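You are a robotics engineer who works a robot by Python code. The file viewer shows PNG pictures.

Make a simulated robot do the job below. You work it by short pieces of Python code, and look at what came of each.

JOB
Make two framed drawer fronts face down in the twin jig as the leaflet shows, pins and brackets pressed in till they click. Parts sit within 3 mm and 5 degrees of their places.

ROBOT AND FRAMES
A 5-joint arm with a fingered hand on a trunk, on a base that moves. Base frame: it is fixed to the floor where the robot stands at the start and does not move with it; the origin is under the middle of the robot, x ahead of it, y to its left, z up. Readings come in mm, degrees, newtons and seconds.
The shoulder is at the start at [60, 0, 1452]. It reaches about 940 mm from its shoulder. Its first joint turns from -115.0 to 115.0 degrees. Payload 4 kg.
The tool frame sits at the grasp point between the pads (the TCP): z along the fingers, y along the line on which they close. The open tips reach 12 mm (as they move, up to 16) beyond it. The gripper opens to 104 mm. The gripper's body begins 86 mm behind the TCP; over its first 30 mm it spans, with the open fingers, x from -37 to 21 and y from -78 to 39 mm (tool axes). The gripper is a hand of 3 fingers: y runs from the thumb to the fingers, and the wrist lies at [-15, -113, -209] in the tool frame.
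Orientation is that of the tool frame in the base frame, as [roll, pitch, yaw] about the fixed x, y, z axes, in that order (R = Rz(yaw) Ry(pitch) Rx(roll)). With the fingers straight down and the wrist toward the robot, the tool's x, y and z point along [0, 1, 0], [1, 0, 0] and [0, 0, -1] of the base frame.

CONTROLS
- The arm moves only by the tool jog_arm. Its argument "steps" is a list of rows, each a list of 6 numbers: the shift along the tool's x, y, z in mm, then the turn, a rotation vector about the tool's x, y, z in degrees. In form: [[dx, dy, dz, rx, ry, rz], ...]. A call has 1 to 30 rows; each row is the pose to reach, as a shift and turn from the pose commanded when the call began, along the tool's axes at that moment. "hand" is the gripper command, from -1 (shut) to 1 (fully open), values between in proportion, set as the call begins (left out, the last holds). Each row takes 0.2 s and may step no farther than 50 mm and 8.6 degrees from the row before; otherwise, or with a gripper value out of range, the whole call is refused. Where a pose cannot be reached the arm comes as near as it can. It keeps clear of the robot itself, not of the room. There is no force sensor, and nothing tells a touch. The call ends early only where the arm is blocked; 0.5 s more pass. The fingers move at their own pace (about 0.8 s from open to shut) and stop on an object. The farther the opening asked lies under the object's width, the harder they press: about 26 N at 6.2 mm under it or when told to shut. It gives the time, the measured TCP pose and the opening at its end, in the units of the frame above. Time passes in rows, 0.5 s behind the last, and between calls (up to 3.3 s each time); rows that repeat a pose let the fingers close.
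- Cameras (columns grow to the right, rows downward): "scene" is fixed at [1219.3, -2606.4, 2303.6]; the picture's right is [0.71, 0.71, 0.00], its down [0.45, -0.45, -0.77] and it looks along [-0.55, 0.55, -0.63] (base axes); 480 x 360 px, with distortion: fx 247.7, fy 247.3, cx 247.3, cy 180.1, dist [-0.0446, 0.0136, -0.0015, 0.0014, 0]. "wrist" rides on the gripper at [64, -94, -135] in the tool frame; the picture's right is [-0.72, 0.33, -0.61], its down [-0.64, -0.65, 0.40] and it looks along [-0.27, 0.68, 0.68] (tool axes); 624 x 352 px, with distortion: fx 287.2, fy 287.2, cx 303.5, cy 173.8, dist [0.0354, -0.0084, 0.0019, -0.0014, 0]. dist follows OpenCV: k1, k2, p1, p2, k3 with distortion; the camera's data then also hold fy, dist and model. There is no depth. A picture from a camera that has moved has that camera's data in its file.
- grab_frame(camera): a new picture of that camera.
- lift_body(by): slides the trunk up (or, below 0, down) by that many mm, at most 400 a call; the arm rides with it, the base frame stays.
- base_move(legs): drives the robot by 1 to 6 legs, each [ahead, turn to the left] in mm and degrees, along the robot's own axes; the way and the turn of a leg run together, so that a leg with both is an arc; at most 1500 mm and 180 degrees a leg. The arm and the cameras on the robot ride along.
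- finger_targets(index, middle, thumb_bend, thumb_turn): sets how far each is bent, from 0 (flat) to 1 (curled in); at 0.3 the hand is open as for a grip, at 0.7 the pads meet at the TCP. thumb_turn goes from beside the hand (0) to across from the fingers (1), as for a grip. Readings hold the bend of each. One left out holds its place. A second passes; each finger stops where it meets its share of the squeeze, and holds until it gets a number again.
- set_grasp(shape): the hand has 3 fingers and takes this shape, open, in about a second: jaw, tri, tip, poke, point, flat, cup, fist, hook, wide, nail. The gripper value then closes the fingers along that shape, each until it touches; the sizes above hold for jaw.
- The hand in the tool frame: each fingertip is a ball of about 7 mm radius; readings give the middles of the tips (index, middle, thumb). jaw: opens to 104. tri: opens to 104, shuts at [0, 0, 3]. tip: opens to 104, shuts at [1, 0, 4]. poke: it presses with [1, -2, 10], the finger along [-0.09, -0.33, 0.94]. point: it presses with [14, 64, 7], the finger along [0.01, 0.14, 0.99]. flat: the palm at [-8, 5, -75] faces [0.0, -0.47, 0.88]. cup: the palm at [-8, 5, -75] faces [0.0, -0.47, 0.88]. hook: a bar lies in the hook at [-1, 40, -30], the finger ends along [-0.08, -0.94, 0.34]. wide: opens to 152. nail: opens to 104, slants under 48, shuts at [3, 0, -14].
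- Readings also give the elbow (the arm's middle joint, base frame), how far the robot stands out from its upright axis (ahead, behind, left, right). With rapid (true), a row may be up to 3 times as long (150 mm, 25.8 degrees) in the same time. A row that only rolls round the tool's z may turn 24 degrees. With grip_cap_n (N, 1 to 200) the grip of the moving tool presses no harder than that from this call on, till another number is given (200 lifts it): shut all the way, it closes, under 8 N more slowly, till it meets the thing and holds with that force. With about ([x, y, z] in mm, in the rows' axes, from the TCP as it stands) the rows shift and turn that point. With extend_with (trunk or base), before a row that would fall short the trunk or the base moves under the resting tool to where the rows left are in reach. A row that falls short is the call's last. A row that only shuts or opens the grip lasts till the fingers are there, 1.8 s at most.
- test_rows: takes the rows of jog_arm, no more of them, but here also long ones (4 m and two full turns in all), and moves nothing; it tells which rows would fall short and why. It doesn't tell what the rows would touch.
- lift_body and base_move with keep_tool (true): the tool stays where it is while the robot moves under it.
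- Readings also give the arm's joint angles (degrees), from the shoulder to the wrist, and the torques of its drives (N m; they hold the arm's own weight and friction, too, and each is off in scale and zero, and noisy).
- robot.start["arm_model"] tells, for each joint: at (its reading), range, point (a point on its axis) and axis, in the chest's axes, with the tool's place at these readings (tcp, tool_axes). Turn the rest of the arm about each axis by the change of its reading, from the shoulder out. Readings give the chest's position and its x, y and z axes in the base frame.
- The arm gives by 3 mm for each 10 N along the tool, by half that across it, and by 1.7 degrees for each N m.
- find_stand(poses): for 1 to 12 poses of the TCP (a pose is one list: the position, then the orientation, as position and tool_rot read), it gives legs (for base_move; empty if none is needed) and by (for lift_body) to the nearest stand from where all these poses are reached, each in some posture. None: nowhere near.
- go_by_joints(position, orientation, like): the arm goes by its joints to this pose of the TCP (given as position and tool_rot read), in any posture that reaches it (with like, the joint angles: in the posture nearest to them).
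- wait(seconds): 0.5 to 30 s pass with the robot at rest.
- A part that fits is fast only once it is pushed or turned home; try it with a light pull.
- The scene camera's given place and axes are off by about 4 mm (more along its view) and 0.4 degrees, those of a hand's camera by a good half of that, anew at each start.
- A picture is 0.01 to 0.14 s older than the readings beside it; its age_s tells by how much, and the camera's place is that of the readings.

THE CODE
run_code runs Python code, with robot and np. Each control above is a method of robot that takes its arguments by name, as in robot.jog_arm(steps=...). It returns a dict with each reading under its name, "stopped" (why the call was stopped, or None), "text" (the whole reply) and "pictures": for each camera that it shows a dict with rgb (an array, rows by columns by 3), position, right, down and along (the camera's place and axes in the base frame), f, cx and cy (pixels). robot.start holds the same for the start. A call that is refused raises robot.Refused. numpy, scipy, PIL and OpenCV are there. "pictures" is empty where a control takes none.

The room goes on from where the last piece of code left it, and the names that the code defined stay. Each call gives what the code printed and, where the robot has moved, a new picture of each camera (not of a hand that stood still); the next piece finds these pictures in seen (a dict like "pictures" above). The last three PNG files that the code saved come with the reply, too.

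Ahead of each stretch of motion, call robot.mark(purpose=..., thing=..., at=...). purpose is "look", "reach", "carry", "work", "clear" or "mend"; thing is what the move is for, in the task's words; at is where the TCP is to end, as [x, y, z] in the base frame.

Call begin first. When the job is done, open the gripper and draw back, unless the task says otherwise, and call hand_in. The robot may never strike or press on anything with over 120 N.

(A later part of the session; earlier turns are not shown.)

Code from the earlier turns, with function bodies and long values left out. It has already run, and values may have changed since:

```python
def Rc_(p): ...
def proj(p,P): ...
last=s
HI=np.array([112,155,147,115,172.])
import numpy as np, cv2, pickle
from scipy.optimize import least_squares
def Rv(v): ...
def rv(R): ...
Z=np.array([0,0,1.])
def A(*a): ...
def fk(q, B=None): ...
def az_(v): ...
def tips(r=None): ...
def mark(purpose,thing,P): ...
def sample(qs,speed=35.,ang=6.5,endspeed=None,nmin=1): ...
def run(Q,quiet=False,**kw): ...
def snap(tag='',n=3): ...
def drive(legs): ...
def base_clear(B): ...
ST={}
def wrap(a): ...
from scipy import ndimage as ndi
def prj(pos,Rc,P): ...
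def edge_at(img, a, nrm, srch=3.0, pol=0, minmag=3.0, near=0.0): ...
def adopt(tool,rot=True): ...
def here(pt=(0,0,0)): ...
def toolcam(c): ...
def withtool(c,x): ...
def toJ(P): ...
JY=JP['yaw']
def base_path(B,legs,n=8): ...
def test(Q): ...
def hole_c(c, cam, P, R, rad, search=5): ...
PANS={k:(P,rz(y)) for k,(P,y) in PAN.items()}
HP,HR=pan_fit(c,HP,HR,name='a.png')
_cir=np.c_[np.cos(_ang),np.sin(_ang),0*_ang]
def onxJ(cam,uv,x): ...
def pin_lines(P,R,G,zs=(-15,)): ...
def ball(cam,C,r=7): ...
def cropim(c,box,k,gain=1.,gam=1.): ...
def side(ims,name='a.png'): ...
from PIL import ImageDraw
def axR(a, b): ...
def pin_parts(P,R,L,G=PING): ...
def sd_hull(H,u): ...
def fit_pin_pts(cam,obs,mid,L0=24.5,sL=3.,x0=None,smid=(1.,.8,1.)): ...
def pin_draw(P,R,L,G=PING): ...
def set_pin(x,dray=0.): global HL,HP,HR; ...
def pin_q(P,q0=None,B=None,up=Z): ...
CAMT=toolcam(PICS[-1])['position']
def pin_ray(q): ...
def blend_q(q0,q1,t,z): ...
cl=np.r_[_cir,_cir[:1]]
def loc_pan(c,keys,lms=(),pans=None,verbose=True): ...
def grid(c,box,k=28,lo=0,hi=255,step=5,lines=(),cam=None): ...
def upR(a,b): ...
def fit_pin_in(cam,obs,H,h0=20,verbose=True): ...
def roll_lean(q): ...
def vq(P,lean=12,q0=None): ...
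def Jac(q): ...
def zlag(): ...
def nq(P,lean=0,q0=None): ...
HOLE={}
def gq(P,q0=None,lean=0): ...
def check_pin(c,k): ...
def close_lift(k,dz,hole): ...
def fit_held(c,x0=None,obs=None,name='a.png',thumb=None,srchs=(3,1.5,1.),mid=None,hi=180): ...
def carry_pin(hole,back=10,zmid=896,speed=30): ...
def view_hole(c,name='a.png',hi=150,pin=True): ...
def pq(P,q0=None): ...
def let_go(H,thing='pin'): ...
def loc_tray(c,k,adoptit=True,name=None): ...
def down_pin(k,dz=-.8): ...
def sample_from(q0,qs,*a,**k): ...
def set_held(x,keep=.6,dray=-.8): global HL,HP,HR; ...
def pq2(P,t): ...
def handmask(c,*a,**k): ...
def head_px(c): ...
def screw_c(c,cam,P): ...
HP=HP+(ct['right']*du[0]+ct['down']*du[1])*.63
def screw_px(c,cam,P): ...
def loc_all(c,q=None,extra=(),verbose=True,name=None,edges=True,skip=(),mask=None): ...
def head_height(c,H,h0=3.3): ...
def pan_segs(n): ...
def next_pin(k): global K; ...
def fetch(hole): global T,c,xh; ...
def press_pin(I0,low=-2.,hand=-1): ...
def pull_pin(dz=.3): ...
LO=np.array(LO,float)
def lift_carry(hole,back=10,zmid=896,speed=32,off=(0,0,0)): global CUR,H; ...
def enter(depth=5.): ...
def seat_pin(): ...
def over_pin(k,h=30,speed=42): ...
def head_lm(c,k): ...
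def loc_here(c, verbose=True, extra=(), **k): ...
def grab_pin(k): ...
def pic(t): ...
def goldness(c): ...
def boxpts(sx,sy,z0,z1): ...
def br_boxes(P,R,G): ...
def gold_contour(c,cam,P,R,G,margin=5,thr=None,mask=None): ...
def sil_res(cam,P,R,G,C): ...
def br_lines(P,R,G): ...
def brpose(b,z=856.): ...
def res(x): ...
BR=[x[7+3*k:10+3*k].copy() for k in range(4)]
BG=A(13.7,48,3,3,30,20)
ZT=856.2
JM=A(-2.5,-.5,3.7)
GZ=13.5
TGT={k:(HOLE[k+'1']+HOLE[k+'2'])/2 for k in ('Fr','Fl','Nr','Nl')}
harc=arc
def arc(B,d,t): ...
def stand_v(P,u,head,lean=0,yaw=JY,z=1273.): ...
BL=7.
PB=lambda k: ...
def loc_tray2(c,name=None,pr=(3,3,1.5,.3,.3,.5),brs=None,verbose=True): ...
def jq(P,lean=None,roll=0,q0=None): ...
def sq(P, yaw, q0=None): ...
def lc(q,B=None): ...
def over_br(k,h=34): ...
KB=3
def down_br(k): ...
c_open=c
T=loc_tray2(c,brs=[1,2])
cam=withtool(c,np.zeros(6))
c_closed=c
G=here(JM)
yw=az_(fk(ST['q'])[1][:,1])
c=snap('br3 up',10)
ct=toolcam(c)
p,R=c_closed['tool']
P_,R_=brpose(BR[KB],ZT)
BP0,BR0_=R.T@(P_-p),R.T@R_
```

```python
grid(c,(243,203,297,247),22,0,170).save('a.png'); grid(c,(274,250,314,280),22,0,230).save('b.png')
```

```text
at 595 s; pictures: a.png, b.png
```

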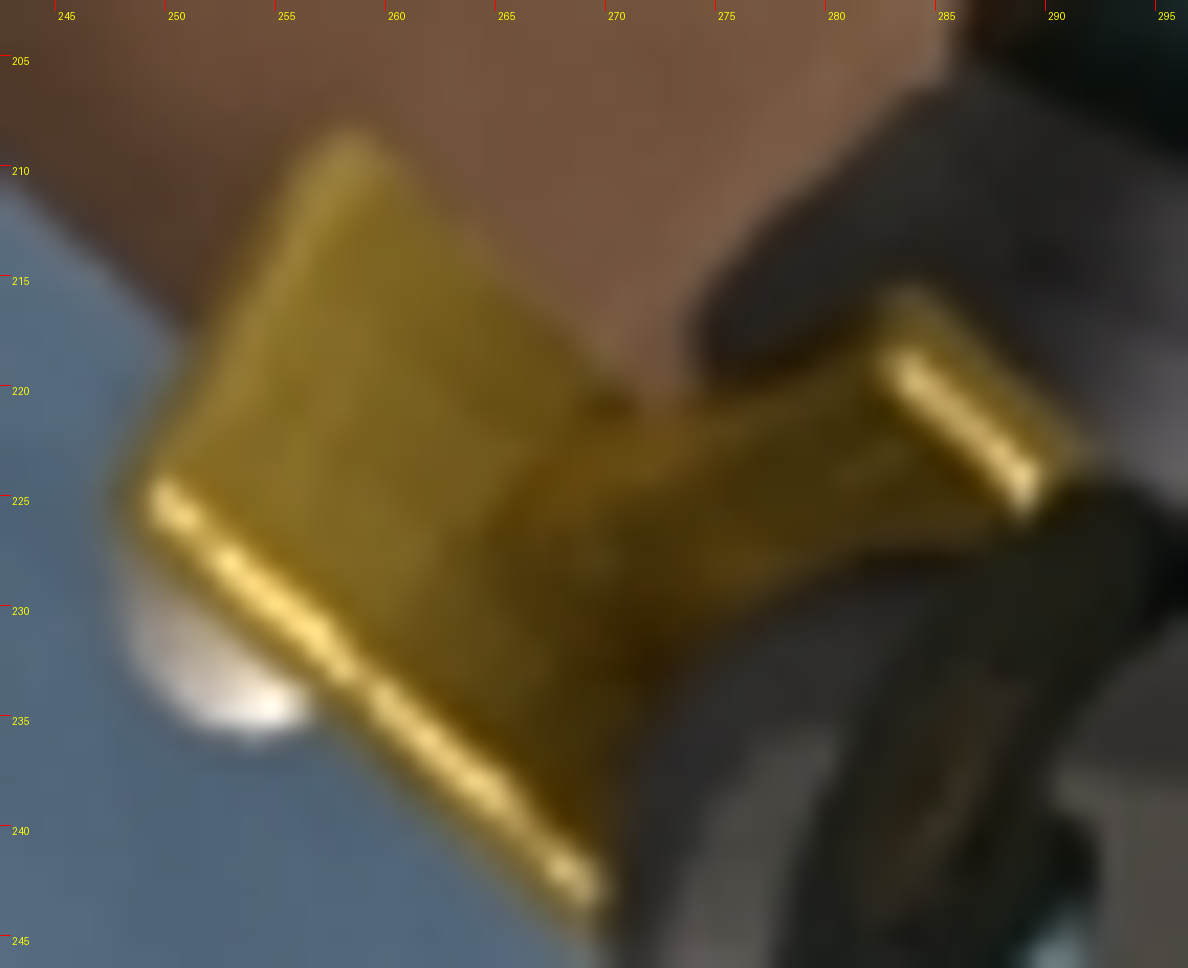

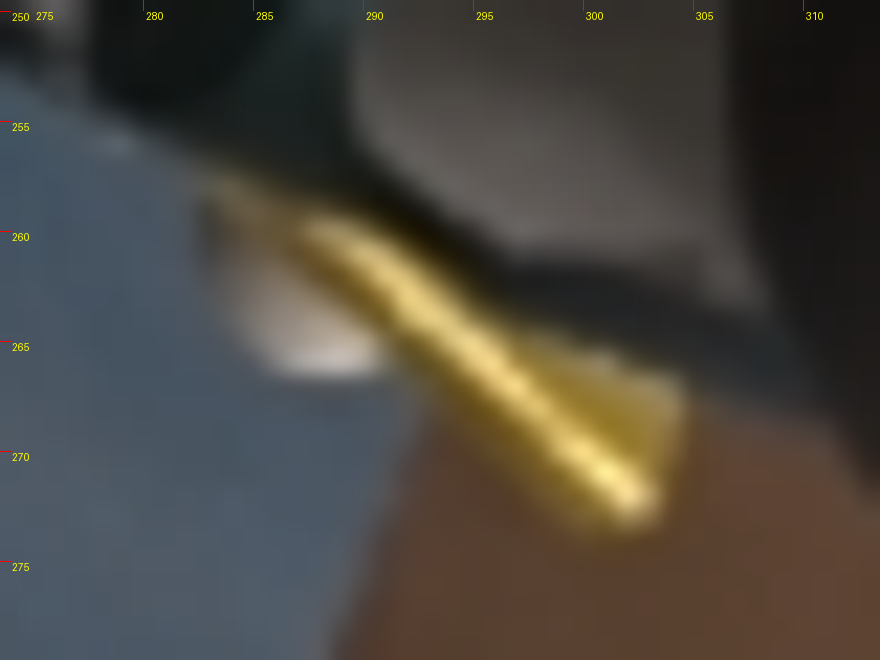

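```python
BG=A(13.6,47.8,2.7,2.9,29.7,19.9); RP=3.9
def peg_pts(P,R,sg,Lp): return np.concatenate([_cir*r+A(0,sg*16,z) for r,z in ((RP,0),(RP,-Lp+1.),(RP-1.,-Lp))])@R.T+P
def br_parts(P,R,Lp):
    b=br_boxes(P,R,BG); return {'p':b[0],'t':b[1],'l':peg_pts(P,R,1,Lp),'r':peg_pts(P,R,-1,Lp)}
def br_hl(P,R): return {'e':np.array([(-BG[0]/2+.3,s*24,BG[2]-.2) for s in (-1,1)])@R.T+P,'f':np.array([(-BG[3]/2+.3,s*15,BG[5]-.2) for s in (-1,1)])@R.T+P}
def line_d(L,U):
    d_=L[1]-L[0]; n=A(-d_[1],d_[0])/np.linalg.norm(d_); return (U-L[0])@n
def br_res(cam,P,R,Lp,obs):
    pos,Rc=cam['position'],Rc_(cam); pr=br_parts(P,R,Lp); hl=br_hl(P,R); r=[]
    for k,v in obs.items():
        if not len(v): continue
        v=np.array(v,float); r.append(sd_hull(prj(pos,Rc,pr[k]),v)/(.3 if k in 'lr' else .45) if k in pr else line_d(prj(pos,Rc,hl[k]),v)/.3)
    return np.concatenate(r)
def fit_br(cam,obs,P0,R0,Lp=10.,sL=3.,sp=(1.2,1.2,1.2),sr=(4,4,4),verbose=True):
    # the turn is taken about the pinch point, in the bracket's axes
    C0=P0+R0@A(0,0,GZ)
    def pose(x): R=R0@Rv(x[3:6]); return C0+R0@x[:3]-R@A(0,0,GZ),R
    o=least_squares(lambda x:np.r_[br_res(cam,*pose(x),x[6],obs),x[:3]/A(*sp),x[3:6]/A(*sr),(x[6]-Lp)/sL],np.r_[np.zeros(6),Lp],loss='soft_l1'); x=o.x
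    if verbose: print('shift',x[:3].round(2),'turn',x[3:6].round(1),'Lp',x[6].round(1),'sd',np.sqrt(np.diag(np.linalg.inv(o.jac.T@o.jac))).round(2),'rms',np.sqrt(np.mean(o.fun[:-7]**2)).round(2))
    return (*pose(x),x[6])
def br_draw(P,R,Lp): return br_lines(P,R,BG)[:2]+br_lines(P,R,BG)[3:]+[(cl*RP+A(0,s*16,-Lp+1))@R.T+P for s in (1,-1)]
obs={'p':[(247.2,225),(249.5,221),(255.7,210.3),(258.5,208.3),(262,211.7),(266,215.6),(269,218.7),(250,228.4),(254,232),(258,235.3),(262,238.8),(267,243.8),(291,265.8),(295,269.5),(299.5,273.5),(302.5,273.4),(303.9,270.5),(304.7,267.5)],
 't':[(276,220.3),(280,218),(283.3,215.4),(287,218.5),(291,222.3)],
 'e':[(249.8,225.2),(255,229.9),(262,236.1),(269,242.8),(292.5,262.9),(301,270.8)],'f':[(283.6,219.4),(288.8,224.3)],
 'l':[(247.5,229),(248.3,232.5),(250.3,235),(253,236.1),(256,235.5)],'r':[(282.5,260),(283.3,263.3),(285.3,265.6),(288,266.4),(290.5,265.9)]}
bP,bR,LP=fit_br(ct,obs,BP0,BR0_); print(bP,proj(ct,np.array([bP+bR@A(0,s*16,-LP) for s in (1,-1)])))
grid(c,(238,200,312,280),13,0,190,step=10,lines=br_draw(bP,bR,LP),cam=ct).save('a.png')
```

```text
shift [ 0.59 -0.81  0.7 ] turn [-1.3  5.1 -1.3] Lp 9.0 sd [0.46 0.31 0.67 0.58 0.59 0.44 0.24] rms 0.83
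[-2.56 -1.66 16.02] [[251.7  230.48]
 [285.82 260.77]]
at 595 s; pictures: a.png
```

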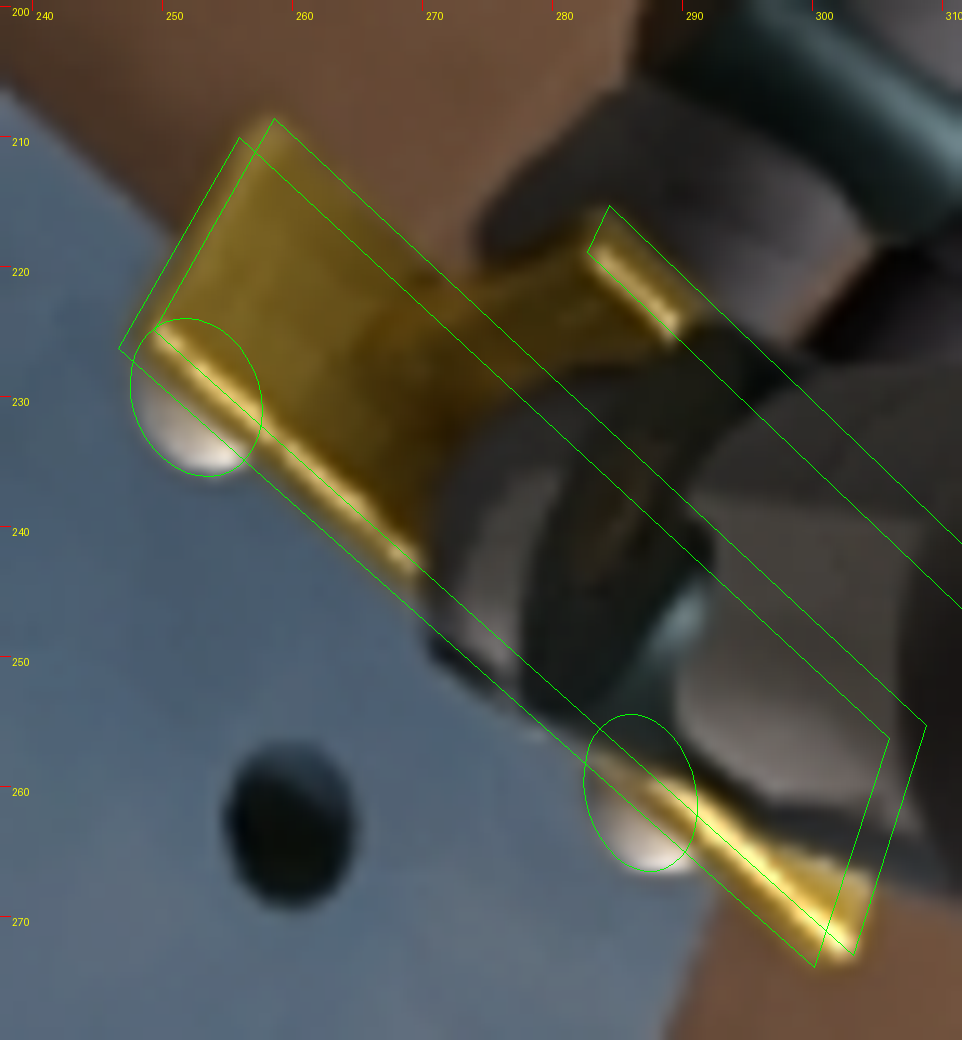

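```python
THJ=np.array([(269.5,238),(272.5,231),(280,227),(288,225.5),(292,223.5),(299,226),(330,226),(330,280),(305,266.5),(296,262.5),(289,258.5),(283,256.5),(277,254.5),(269.5,249.5)],np.float32)
THO=np.array([(258,262),(262,251),(270,247),(284,245),(296,244),(330,240),(330,290),(262,285)],np.float32)
def hull_of(U): return U[cv2.convexHull(U.astype(np.float32),returnPoints=False)[:,0]]
def auto_obs(c,cam,P,R,Lp,thumb,sr=2.,pegs=True):
    img=c['rgb'].astype(np.float32); lum=img.mean(2); pos,Rc=cam['position'],Rc_(cam); pr={k:hull_of(prj(pos,Rc,v)) for k,v in br_parts(P,R,Lp).items()}; O={}
    inside=lambda poly,u,m:cv2.pointPolygonTest(poly.astype(np.float32),(float(u[0]),float(u[1])),True)>m
    for k in ('ptlr' if pegs else 'pt'):
        hl=np.r_[pr[k],pr[k][:1]]; cen=pr[k].mean(0); S_=np.r_[0,np.cumsum(np.linalg.norm(np.diff(hl,axis=0),axis=1))]; O[k]=[]
        f=lambda t:A(np.interp(t%S_[-1],S_,hl[:,0]),np.interp(t%S_[-1],S_,hl[:,1]))
        for s_ in np.arange(0,S_[-1],1.5 if k in 'lr' else 2.5):
            u=f(s_); tt=f(s_+.8)-f(s_-.8); n=A(tt[1],-tt[0])/np.linalg.norm(tt); n=n if n@(u-cen)>0 else -n
            if inside(thumb,u,-2) or any(inside(pr[j],u,-1.8) for j in pr if j!=k and (pegs or j in 'pt')): continue
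            e=edge_at(img,u,n,sr,0,2.5,near=.2)
            if e: O[k].append(u+n*e[0])
    for k,L in br_hl(P,R).items():
        U=prj(pos,Rc,L); d_=U[1]-U[0]; n=A(-d_[1],d_[0])/np.linalg.norm(d_); O[k]=[]
        for t in np.arange(2,np.linalg.norm(d_)-2,2.5)/np.linalg.norm(d_):
            u=U[0]+d_*t
            if inside(thumb,u,-2): continue
            ss=np.arange(-sr-.5,sr+.6,.25); v=ndi.map_coordinates(lum,[u[1]+ss*n[1],u[0]+ss*n[0]],order=3); i=v.argmax()
            if 1<i<len(ss)-2 and v[i]-max(v[0],v[-1])>12: O[k].append(u+n*ss[i])
    return O
def fit_br_auto(c,P0,R0,Pi=None,Ri=None,thumb=None,pegs=True,Lp=None,sL=.3,name='a.png',srs=(2.5,1.5,1.25),**k):
    cam=toolcam(c); thumb=THJ if thumb is None else thumb; P,R,L_=(P0 if Pi is None else Pi),(R0 if Ri is None else Ri),(LP if Lp is None else Lp); L0=L_
    for i,sr in enumerate(srs):
        O=auto_obs(c,cam,P,R,L_,thumb,sr,pegs); P,R,L_=fit_br(cam,O,P0,R0,L0,sL,verbose=i==len(srs)-1,**k)
    if name:
        I=grid(c,(238,200,318,280),11,0,190,step=10,lines=br_draw(P,R,L_),cam=cam); d_=ImageDraw.Draw(I)
        for u in sum(O.values(),[]):
            X=(np.array(u)-A(238,200)+.5)*11; d_.ellipse([X[0]-2,X[1]-2,X[0]+2,X[1]+2],fill='red')
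        I.save(name)
    return P,R,L_
_=fit_br_auto(c_open,BP0,BR0_,thumb=THO,pegs=False,name='a.png')
_=fit_br_auto(c_closed,BP0,BR0_,pegs=False,name='b.png')
bP2,bR2,LP2=fit_br_auto(c,BP0,BR0_,bP,bR,sL=2,name='c.png')
```

```text
shift [-0.2  -1.22 -0.17] turn [-1.2 -0.1 -0.5] Lp 9.0 sd [0.48 0.33 0.7  0.88 0.49 0.66 0.3 ] rms 0.62
shift [ 0.57 -1.74 -0.56] turn [1.6 0.5 2.8] Lp 9.0 sd [0.48 0.32 0.72 0.72 0.58 0.5  0.3 ] rms 1.8
shift [ 0.24 -1.21  1.16] turn [0.6 4.8 0.1] Lp 8.5 sd [0.45 0.34 0.68 0.63 0.65 0.47 0.23] rms 1.06
at 595 s; pictures: a.png, b.png, c.png
```

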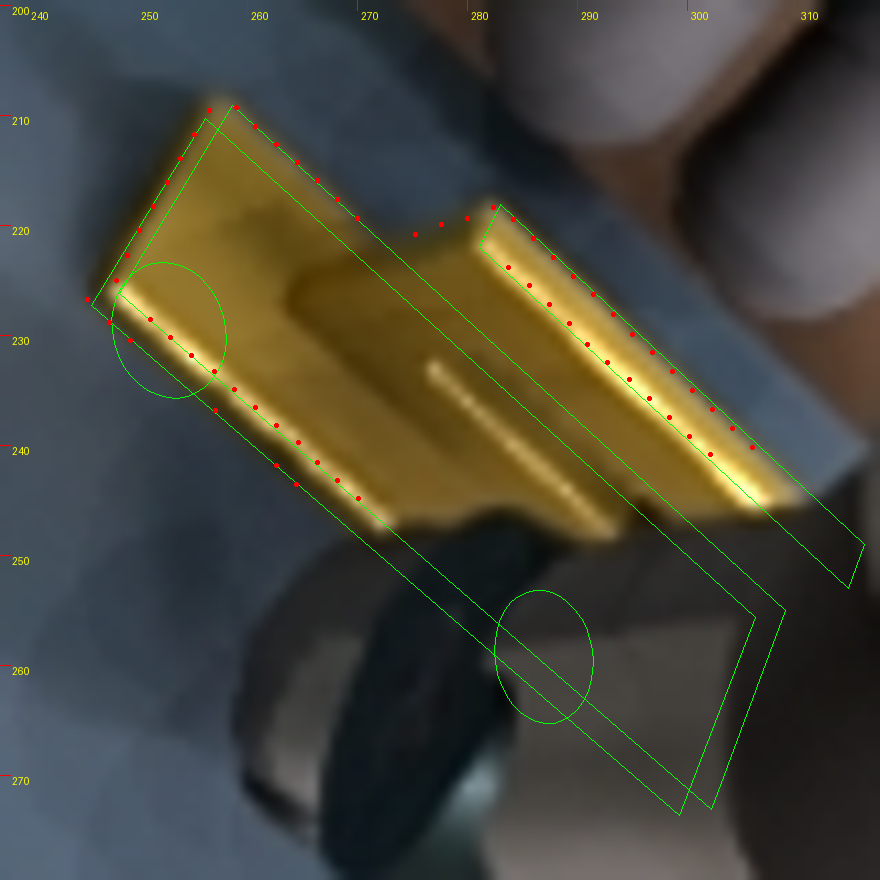

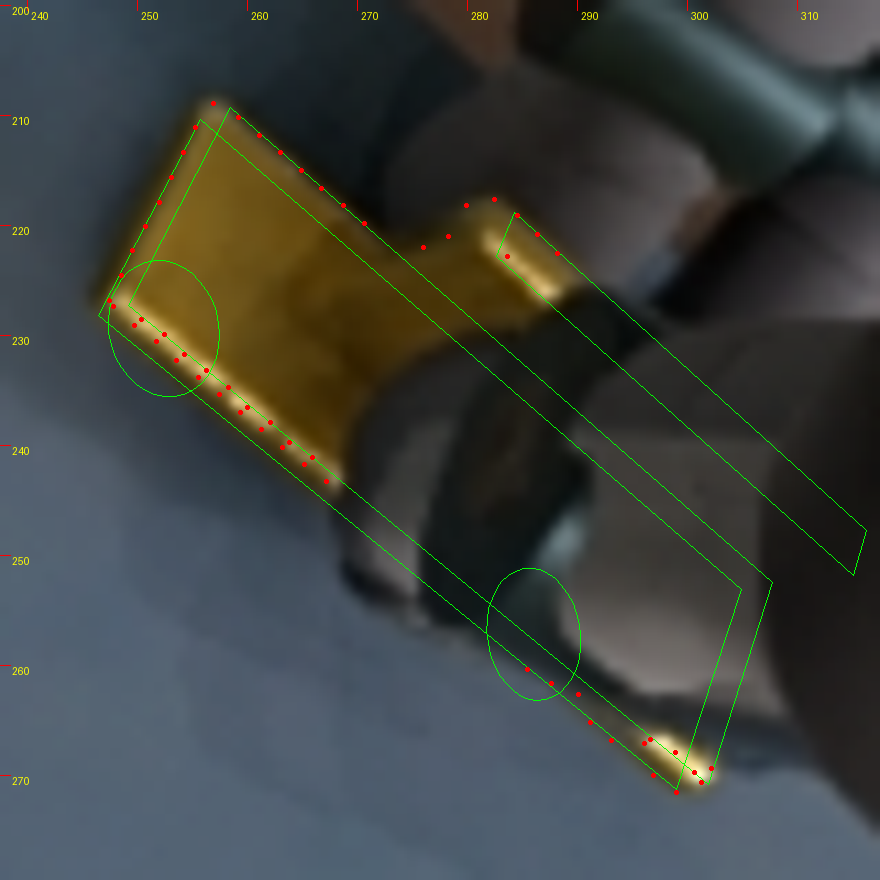

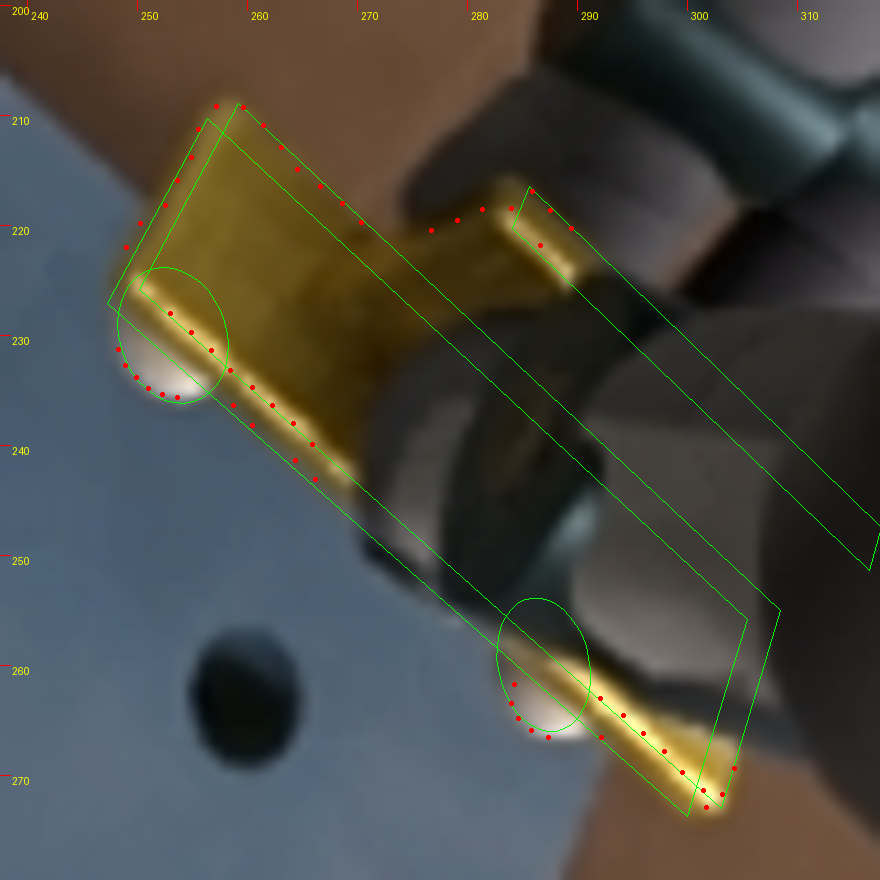

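```python
def set_br(P,R,Lp=9.):
    global HP,HR,LP
    LP=Lp; HR=R; HP=P+R@A(0,0,-Lp)
def br_q(P,q0=None,B=None,wy=1.,wt=1.):
    # peg tips' middle to P; upright across, yaw and lengthwise tilt share what is left
    P=np.array(P,float)
    def res(q):
        p,R=fk(q,B); Rb=R@HR; return np.r_[(p+R@HP-P)*5,57.3*Rb[2,0]*3,57.3*Rb[2,1]*wt,wrap(az_(Rb[:,0])-PYAW)*wy]
    o=least_squares(res,np.clip(ST['q'] if q0 is None else q0,LO+.01,HI-.01),bounds=(LO,HI)); assert np.abs(o.fun[:3]).max()<.5; return o.x
def br_state(q=None,B=None,tool=None):
    p,R=fk(ST['q'] if q is None else q,B) if tool is None else tool; Rb=R@HR
    return p+R@HP,round(wrap(az_(Rb[:,0])-PYAW),2),np.degrees(np.arcsin(Rb[2,:2])).round(2)
def place_stand(P):
    from scipy.optimize import brentq
    def f(d_):
        B=arc(ST['B'],d_,0); q=br_q(P,A(-81,58,100,-18,-11.5),B,wy=0.01); return br_state(q,B)[1],q,B
    d0=-(P[1]+35+(P[0]-ST['B'][0])*np.tan(np.radians(1.35*BL))-ST['B'][1])
    d_=brentq(lambda d_:f(d_)[0],d0-70,d0+70); return d_,f(d_)[2],f(d_)[1]
bPa,bRa,La=fit_br(ct,obs,BP0+BR0_@A(0,-.8,0),BR0_,9,.5,sr=(.7,5,3)); bPb,bRb,Lb=fit_br_auto(c,BP0+BR0_@A(0,-.8,0),BR0_,bP,bR,Lp=9,sL=.5,sr=(.7,5,3),name=None)
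set_br(bPa,bRa,9.); CURB='Fr'; PYAW=az_(PANS['F'][1][:,0]); TG=TGT[CURB]; print(PYAW,JY)
dd,Bp,qp=place_stand(TG); print(dd,Bp,qp,base_clear(Bp))
qh=br_q(TG+Z*24+A(-14,0,0),qp,Bp); print(qh,br_state(qh,Bp))
Q=sample(harc(qh,897,HP),36,6,12); print(len(Q),[ (fk(q)[0]+fk(q)[1]@HP).round(0).tolist() for q in Q]); r=test(Q)
print([lc(qh,b) for b in base_path(ST['B'],[(dd,0)])],[round(base_clear(b)) for b in base_path(ST['B'],[(dd,0)])])
```

```text
shift [0.49 0.01 0.86] turn [-0.9  5.2 -1.1] Lp 8.9 sd [0.45 0.3  0.66 0.54 0.54 0.42 0.21] rms 0.84
shift [ 0.35 -0.5   0.92] turn [ 0.5  4.6 -0.1] Lp 8.7 sd [0.43 0.33 0.63 0.52 0.62 0.4  0.21] rms 1.08
1.129581105643846 1.129581105643846
-347.22749957596574 [ 210.05   17.98  -89.32 1272.  ] [-84.86  57.83 104.94 -25.56  -8.35] 165.4403833154813
[-84.76  53.19 109.74 -25.72  -8.43] (array([776.23, -81.49, 894.9 ]), np.float64(-0.04), array([-0.  , -0.05]))
8 [[937.0, -486.0, 888.0], [915.0, -478.0, 892.0], [885.0, -467.0, 896.0], [855.0, -456.0, 898.0], [827.0, -446.0, 898.0], [808.0, -439.0, 897.0], [793.0, -434.0, 896.0], [782.0, -430.0, 894.0]]
every row is in reach
fingertips at the last pose, as now bent (base frame): [[886.0, 90.0, 913.0], [895.0, 77.0, 916.0], [878.0, 78.0, 914.0]]
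[175, 143, 129, 129, 129, 130, 130, 131, 131] [28, 66, 108, 145, 163, 164, 164, 165, 165]
at 595 s; pictures: scene, wrist
```

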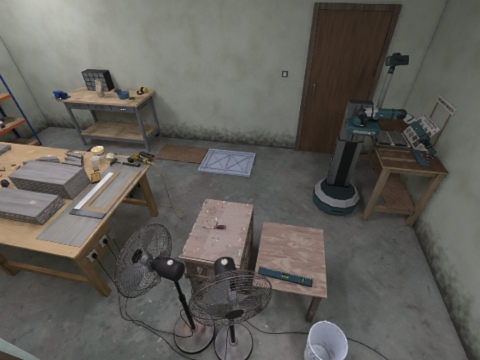

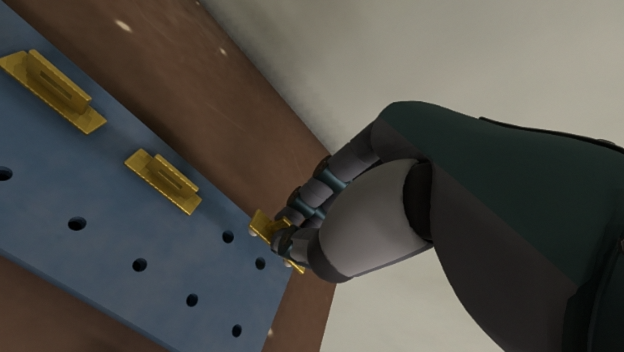

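```python
def avg_pose(a,b): return (a[0]+b[0])/2, a[1]@Rv(rv(a[1].T@b[1])/2)
set_br(*avg_pose((bPa,bRa),(bPb,bRb)),8.9)
def carry_br(zmid=897,h=24):
    global TG
    TG=TGT[CURB]; dd,Bp,qp=place_stand(TG); print('drive',round(dd),Bp.round(0),qp.round(0))
    d_=fk(qp,Bp)[1]@(HP-CAMT); d_/=np.linalg.norm(d_)
    qh=br_q(TG+Z*h-A(d_[0],d_[1],0)*10,qp,Bp)
    Q=sample(harc(qh,zmid,HP),36,6,12); r=test(Q); assert 'every row' in r['text']
    assert min(lc(q) for q in Q)>20 and min(lc(qh,b) for b in base_path(ST['B'],[(dd,0)]))>25 and min(base_clear(b) for b in base_path(ST['B'],[(dd,0)]))>20
    run(Q); dp=ST['dp'].copy(); drive([(dd,0)]); ST['dp']=dp; ST['dR']=np.eye(3); print(last['gripper_width'],tips().tolist())
    return snap('hover br '+CURB,8)
CUR=None
c=carry_br(); T=loc_here(c,name='b.png'); print(br_state(tool=T)[0]-TG,br_state(tool=T)[1:])
```

```text
drive -361 [ 210.   32.  -89. 1272.] [-84.  58. 105. -25.  -9.]
every row is in reach
fingertips at the last pose, as now bent (base frame): [[899.0, 86.0, 913.0], [908.0, 73.0, 916.0], [891.0, 75.0, 914.0]]
t 596.8 tcp [ 788.1 -433.7  918.1] read-cmd [-3.2  2.  -0.5] [-0.3 -0.2  0.3] dq [-0.   0.3 -0.  -0.4 -0. ] w 0.9 cz 1272.0 tq [ -0.3  -18.89  -5.85  -0.64   0.13]
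base [ 211.2   34.   -89.4 1273.5] off [ 1.4  1.8 -0.   1.5]
t 599.5 tcp [784.5 -72.2 917.3] read-cmd [-3.8  0.6 -2.8] [-0.4 -0.2  0.2] dq [-0.   0.4 -0.  -0.4 -0. ] w 0.0 cz 1273.5 tq [ -0.25 -18.82  -6.25  -0.54   0.1 ]
0.0 [[7.9, 4.7, 3.7], [-10.9, 5.7, 4.1], [1.0, -7.9, 1.8]]
x [-2.12  1.   -2.23 -0.1  -0.35  0.07] sd [0.14 0.17 0.25] [('hFf', [0.1, -4.2]), ('hFb', [-0.4, -0.0]), ('Fl1', [-0.0, 0.0]), ('Fl2', [0.1, 0.1]), ('Fr2', [-0.0, -0.0])] edge pts 65 0.13
[-4.13  5.37 22.52] (np.float64(0.18), array([0.35, 0.07]))
at 600 s; pictures: scene, wrist, b.png
```

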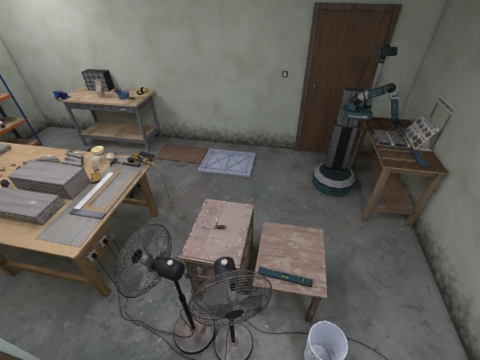

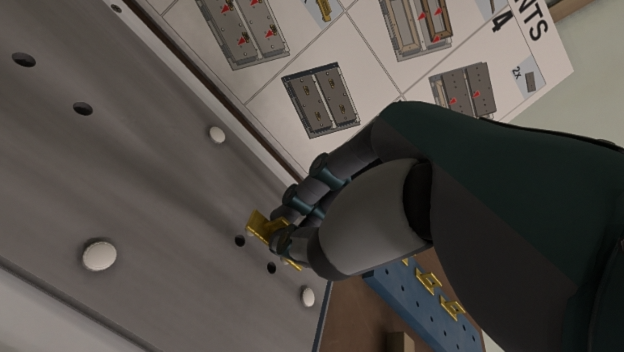

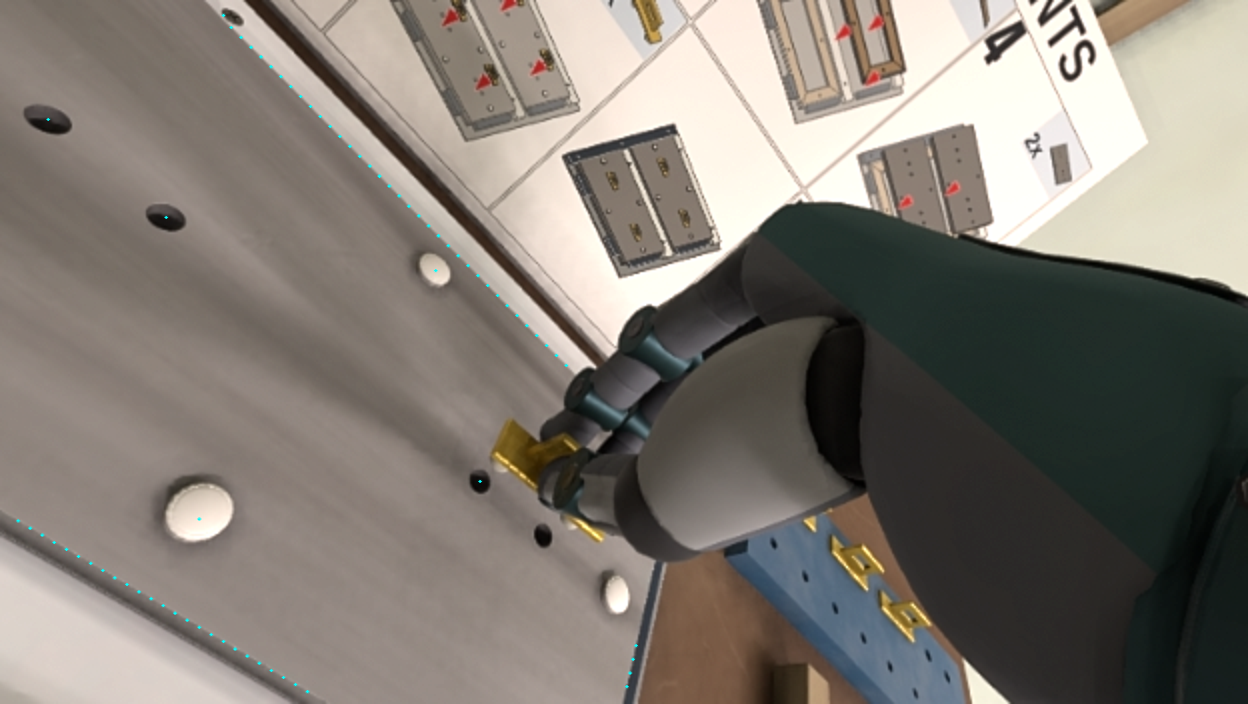

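```python
cam=withtool(c,np.zeros(6)); ex=[('Fr1',HOLE['Fr1'],hole_c(c,cam,HOLE['Fr1'],PANS['F'][1],4.25,4))]
T=loc_here(c,extra=ex)
P0_,R0_=HP+HR[:,2]*LP,HR
bP,bR,L_=fit_br_auto(c,P0_,R0_,Lp=8.9,sL=.2,sr=(2,4,3),sp=(1.5,2,1.5),srs=(4,2.5,1.5,1.25))
grid(c,(232,200,312,280),11,0,190,step=10).save('b.png')
```

```text
x [-2.13  1.   -2.22 -0.1  -0.34  0.06] sd [0.14 0.17 0.19] [('Fr1', [0.0, 0.0]), ('hFf', [0.1, -4.2]), ('hFb', [-0.4, -0.0]), ('Fl1', [-0.0, 0.0]), ('Fl2', [0.0, 0.1]), ('Fr2', [-0.0, -0.0])] edge pts 65 0.13
shift [ 3.91 -1.1  -7.16] turn [-3.6 -7.   1.5] Lp 8.8 sd [0.72 0.45 0.95 0.78 0.71 0.58 0.23] rms 1.1
at 600 s; pictures: a.png, b.png
```

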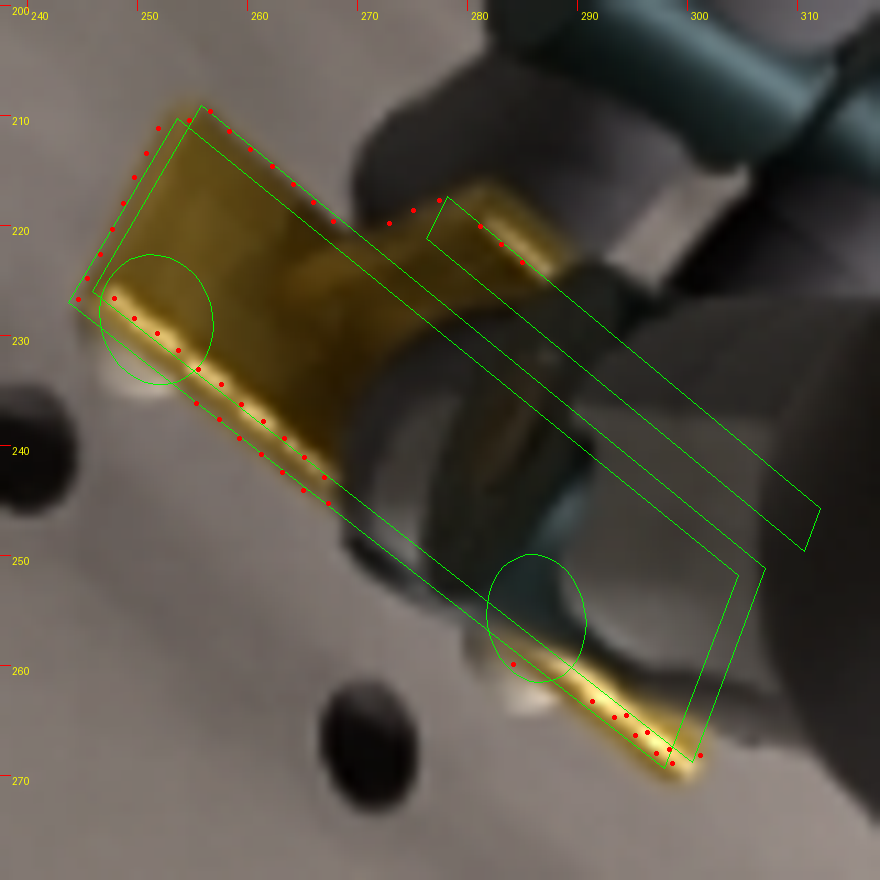

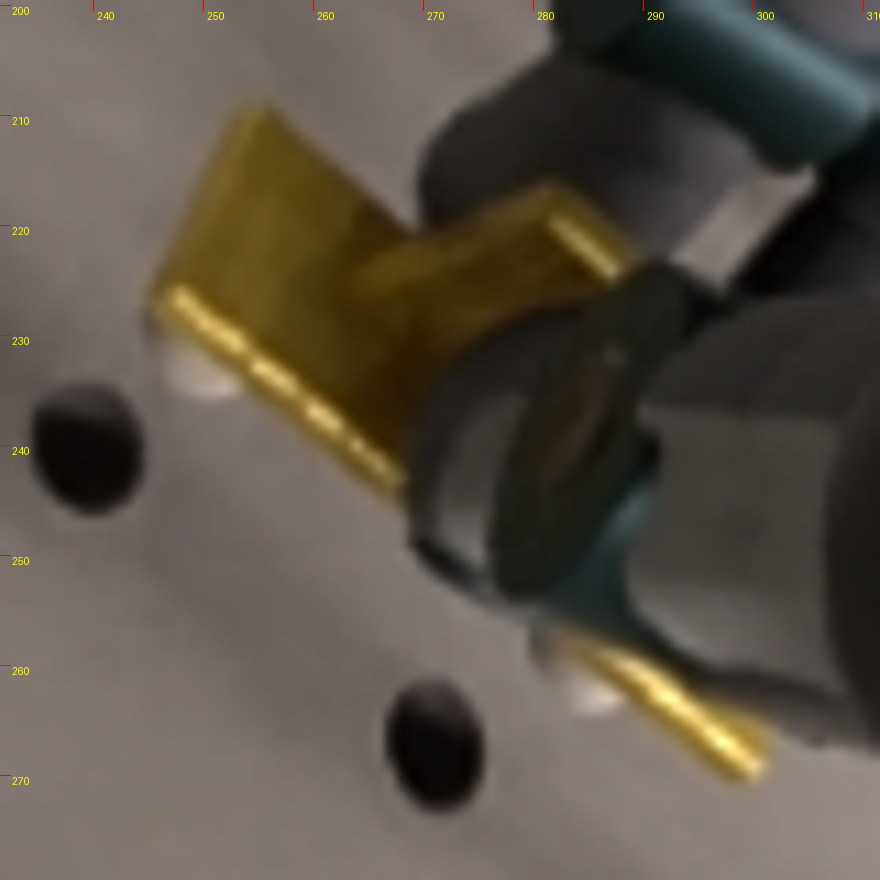

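```python
c=snap('hover br Fr2',12); T=loc_here(c,extra=ex,verbose=False)
grid(c,(240,203,294,249),21,0,170).save('a.png'); grid(c,(272,248,312,278),21,0,230).save('b.png')
```

```text
at 600 s; pictures: a.png, b.png
```

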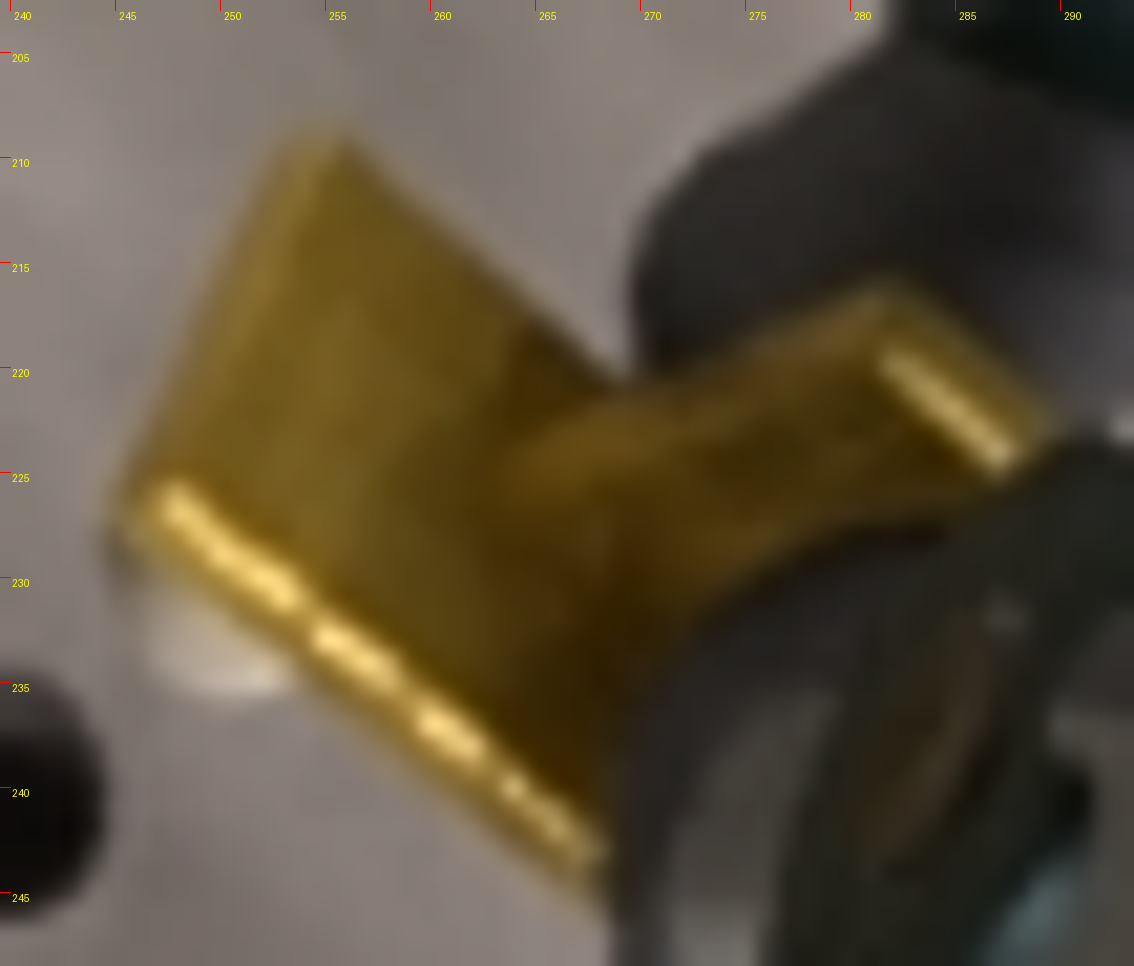

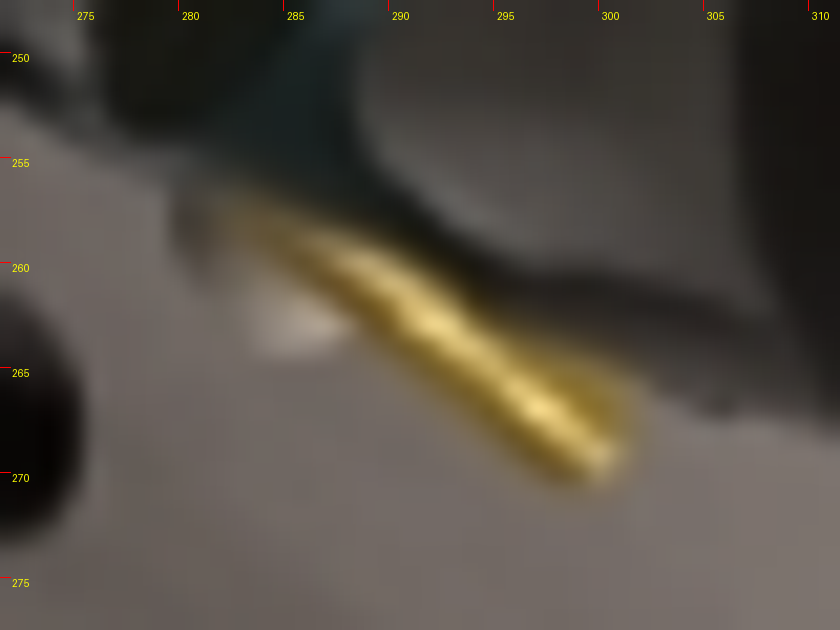

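```python
obs2={'p':[(244.7,226.5),(247.3,220.5),(250,214.7),(252.7,209.8),(255.3,208.6),(259,211.9),(264,216.3),(268,219.8),(249,231.4),(254,235.2),(259,239.2),(265,244),(289.5,264),(294,267.7),(297.7,270.6),(300.3,270.7),(301.6,267.7)],
 't':[(273,219.6),(277,217.7),(281.5,215.5),(285,218.2),(289,221.5)],
 'e':[(247.9,226.7),(252.5,230.3),(255.4,232.9),(260.4,237),(266.5,242.2),(292.3,262.9),(297.2,267)],'f':[(282.2,219.9),(287,224)],
 'l':[(244.4,229),(245.3,232.3),(247.3,234.8),(250,235.7),(253,235)],'r':[(279.4,258),(280.3,261.3),(282.5,263.7),(285,264.6),(287.6,263.9)]}
bP,bR,L_=fit_br(ct,obs2,P0_,R0_,8.9,.2,sp=(1.5,2,1.2),sr=(2,4,4))
grid(c,(238,200,312,280),13,0,190,step=10,lines=br_draw(bP,bR,L_),cam=ct).save('a.png')
bP_,bR_,L_=fit_br(ct,obs2,P0_,R0_,8.9,.2,sp=(1.5,2,1.2),sr=(.5,4,4))
print(proj(ct,np.array([bP+bR@A(0,s*16,-8.9) for s in (1,-1)])),rv(BR0_.T@bR),BR0_.T@(bP+bR@A(0,0,GZ)-BP0)-A(0,0,GZ))
```

```text
shift [ 0.1   1.56 -0.77] turn [0.8 1.3 2.9] Lp 8.9 sd [0.49 0.3  0.62 0.46 0.49 0.39 0.16] rms 0.65
shift [ 0.21  1.51 -0.92] turn [0.5 1.2 2.8] Lp 9.0 sd [0.49 0.31 0.62 0.42 0.51 0.37 0.16] rms 0.66
[[248.43 230.38]
 [282.96 258.65]] [0.71 6.21 2.29] [0.47 0.51 0.12]
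at 600 s; pictures: a.png
```

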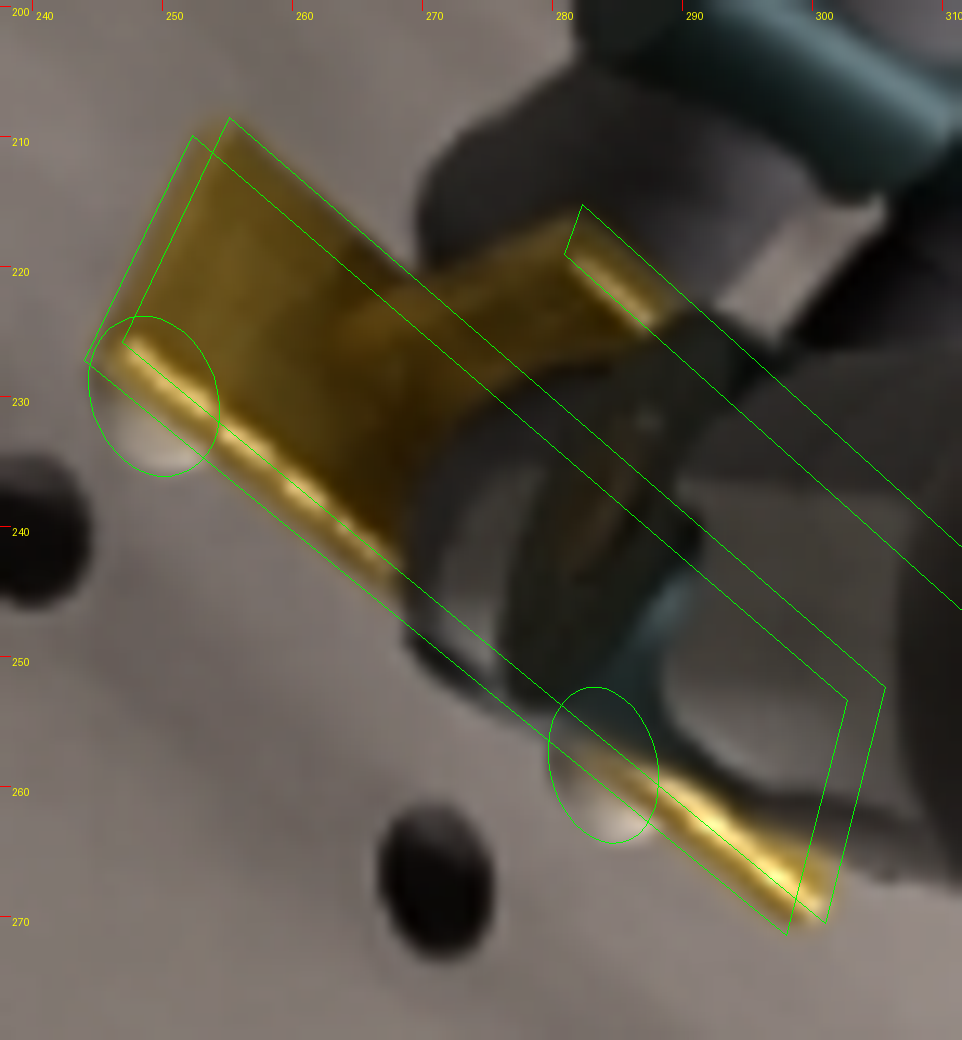

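```python
adopt(T); set_br(*avg_pose((bP,bR),(bP_,bR_)),8.9)
def br_ray(q): d_=fk(q)[1]@(HP-CAMT); return d_/np.linalg.norm(d_)
def bq(P,q0=None): return br_q(P,q0,wy=2.5)
q1=bq(TG); d=br_ray(q1); print(br_state(q1),d)
qh=bq(TG-d*7); Q=sample([(ST['q']+qh)/2,qh],12,3,5); print(len(Q))
run(Q); print(last['gripper_width'],tips().tolist())
c=snap('near br Fr',10); T=loc_here(c)
def view_br(c,name='a.png',hi=190):
    cam=withtool(c,np.zeros(6)); p,R=c['tool']; s=br_state(tool=c['tool']); print('pegs',(s[0]-TG).round(2),'yaw',s[1],'tilt',s[2])
    Hs=[HOLE[CURB+('2' if CURB[1]=='r' else '1')],HOLE[CURB+('1' if CURB[1]=='r' else '2')]]
    print('holes px',proj(cam,np.array(Hs)).round(1).tolist(),'pegs px',proj(cam,np.array([p+R@(HP+HR[:,1]*s_*16) for s_ in (1,-1)])).round(1).tolist())
    P_=p+R@(HP+HR[:,2]*LP); L_=[h+cl*4.25 for h in Hs]+br_draw(P_,R@HR,LP)[1:2]+br_draw(P_,R@HR,LP)[3:]
    side([grid(c,(238,204,308,276),9,0,hi,step=10,lines=L_,cam=cam),grid(c,(238,204,308,276),9,0,hi,step=10)],name)
view_br(c)
```

```text
dp [-0.1 -0.1 -3. ] dR [-0.1  -0.34  0.06]
(array([790.23, -81.5 , 870.9 ]), np.float64(0.32), array([0.04, 2.37])) [ 0.54 -0.4  -0.74]
3
t 600.5 tcp [786.  -77.2 900.6] read-cmd [-0.6 -0.2 -0.8] [-0.   0.1  0.1] dq [ 0.   0.4 -0.2 -0.3 -0.1] w 0.0 cz 1273.5 tq [  0.18 -19.6   -5.66  -0.65   0.09]
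0.0 [[7.9, 4.7, 3.7], [-10.9, 5.7, 4.1], [1.0, -7.9, 1.8]]
x [ 0.64  0.7   0.45 -0.44 -0.23 -0.18] sd [0.22 0.28 0.33] [('hFf', [-1.3, -2.4]), ('hFb', [-0.4, 0.1]), ('Fl2', [0.1, 0.1]), ('Fr2', [0.7, -0.2])] edge pts 64 0.18
pegs [-3.06  3.28  5.65] yaw 0.17 tilt [0.26 2.1 ]
holes px [[248.2, 232.7], [282.7, 259.6]] pegs px [[248.5, 230.4], [283.0, 258.7]]
at 600 s; pictures: scene, wrist, a.png
```

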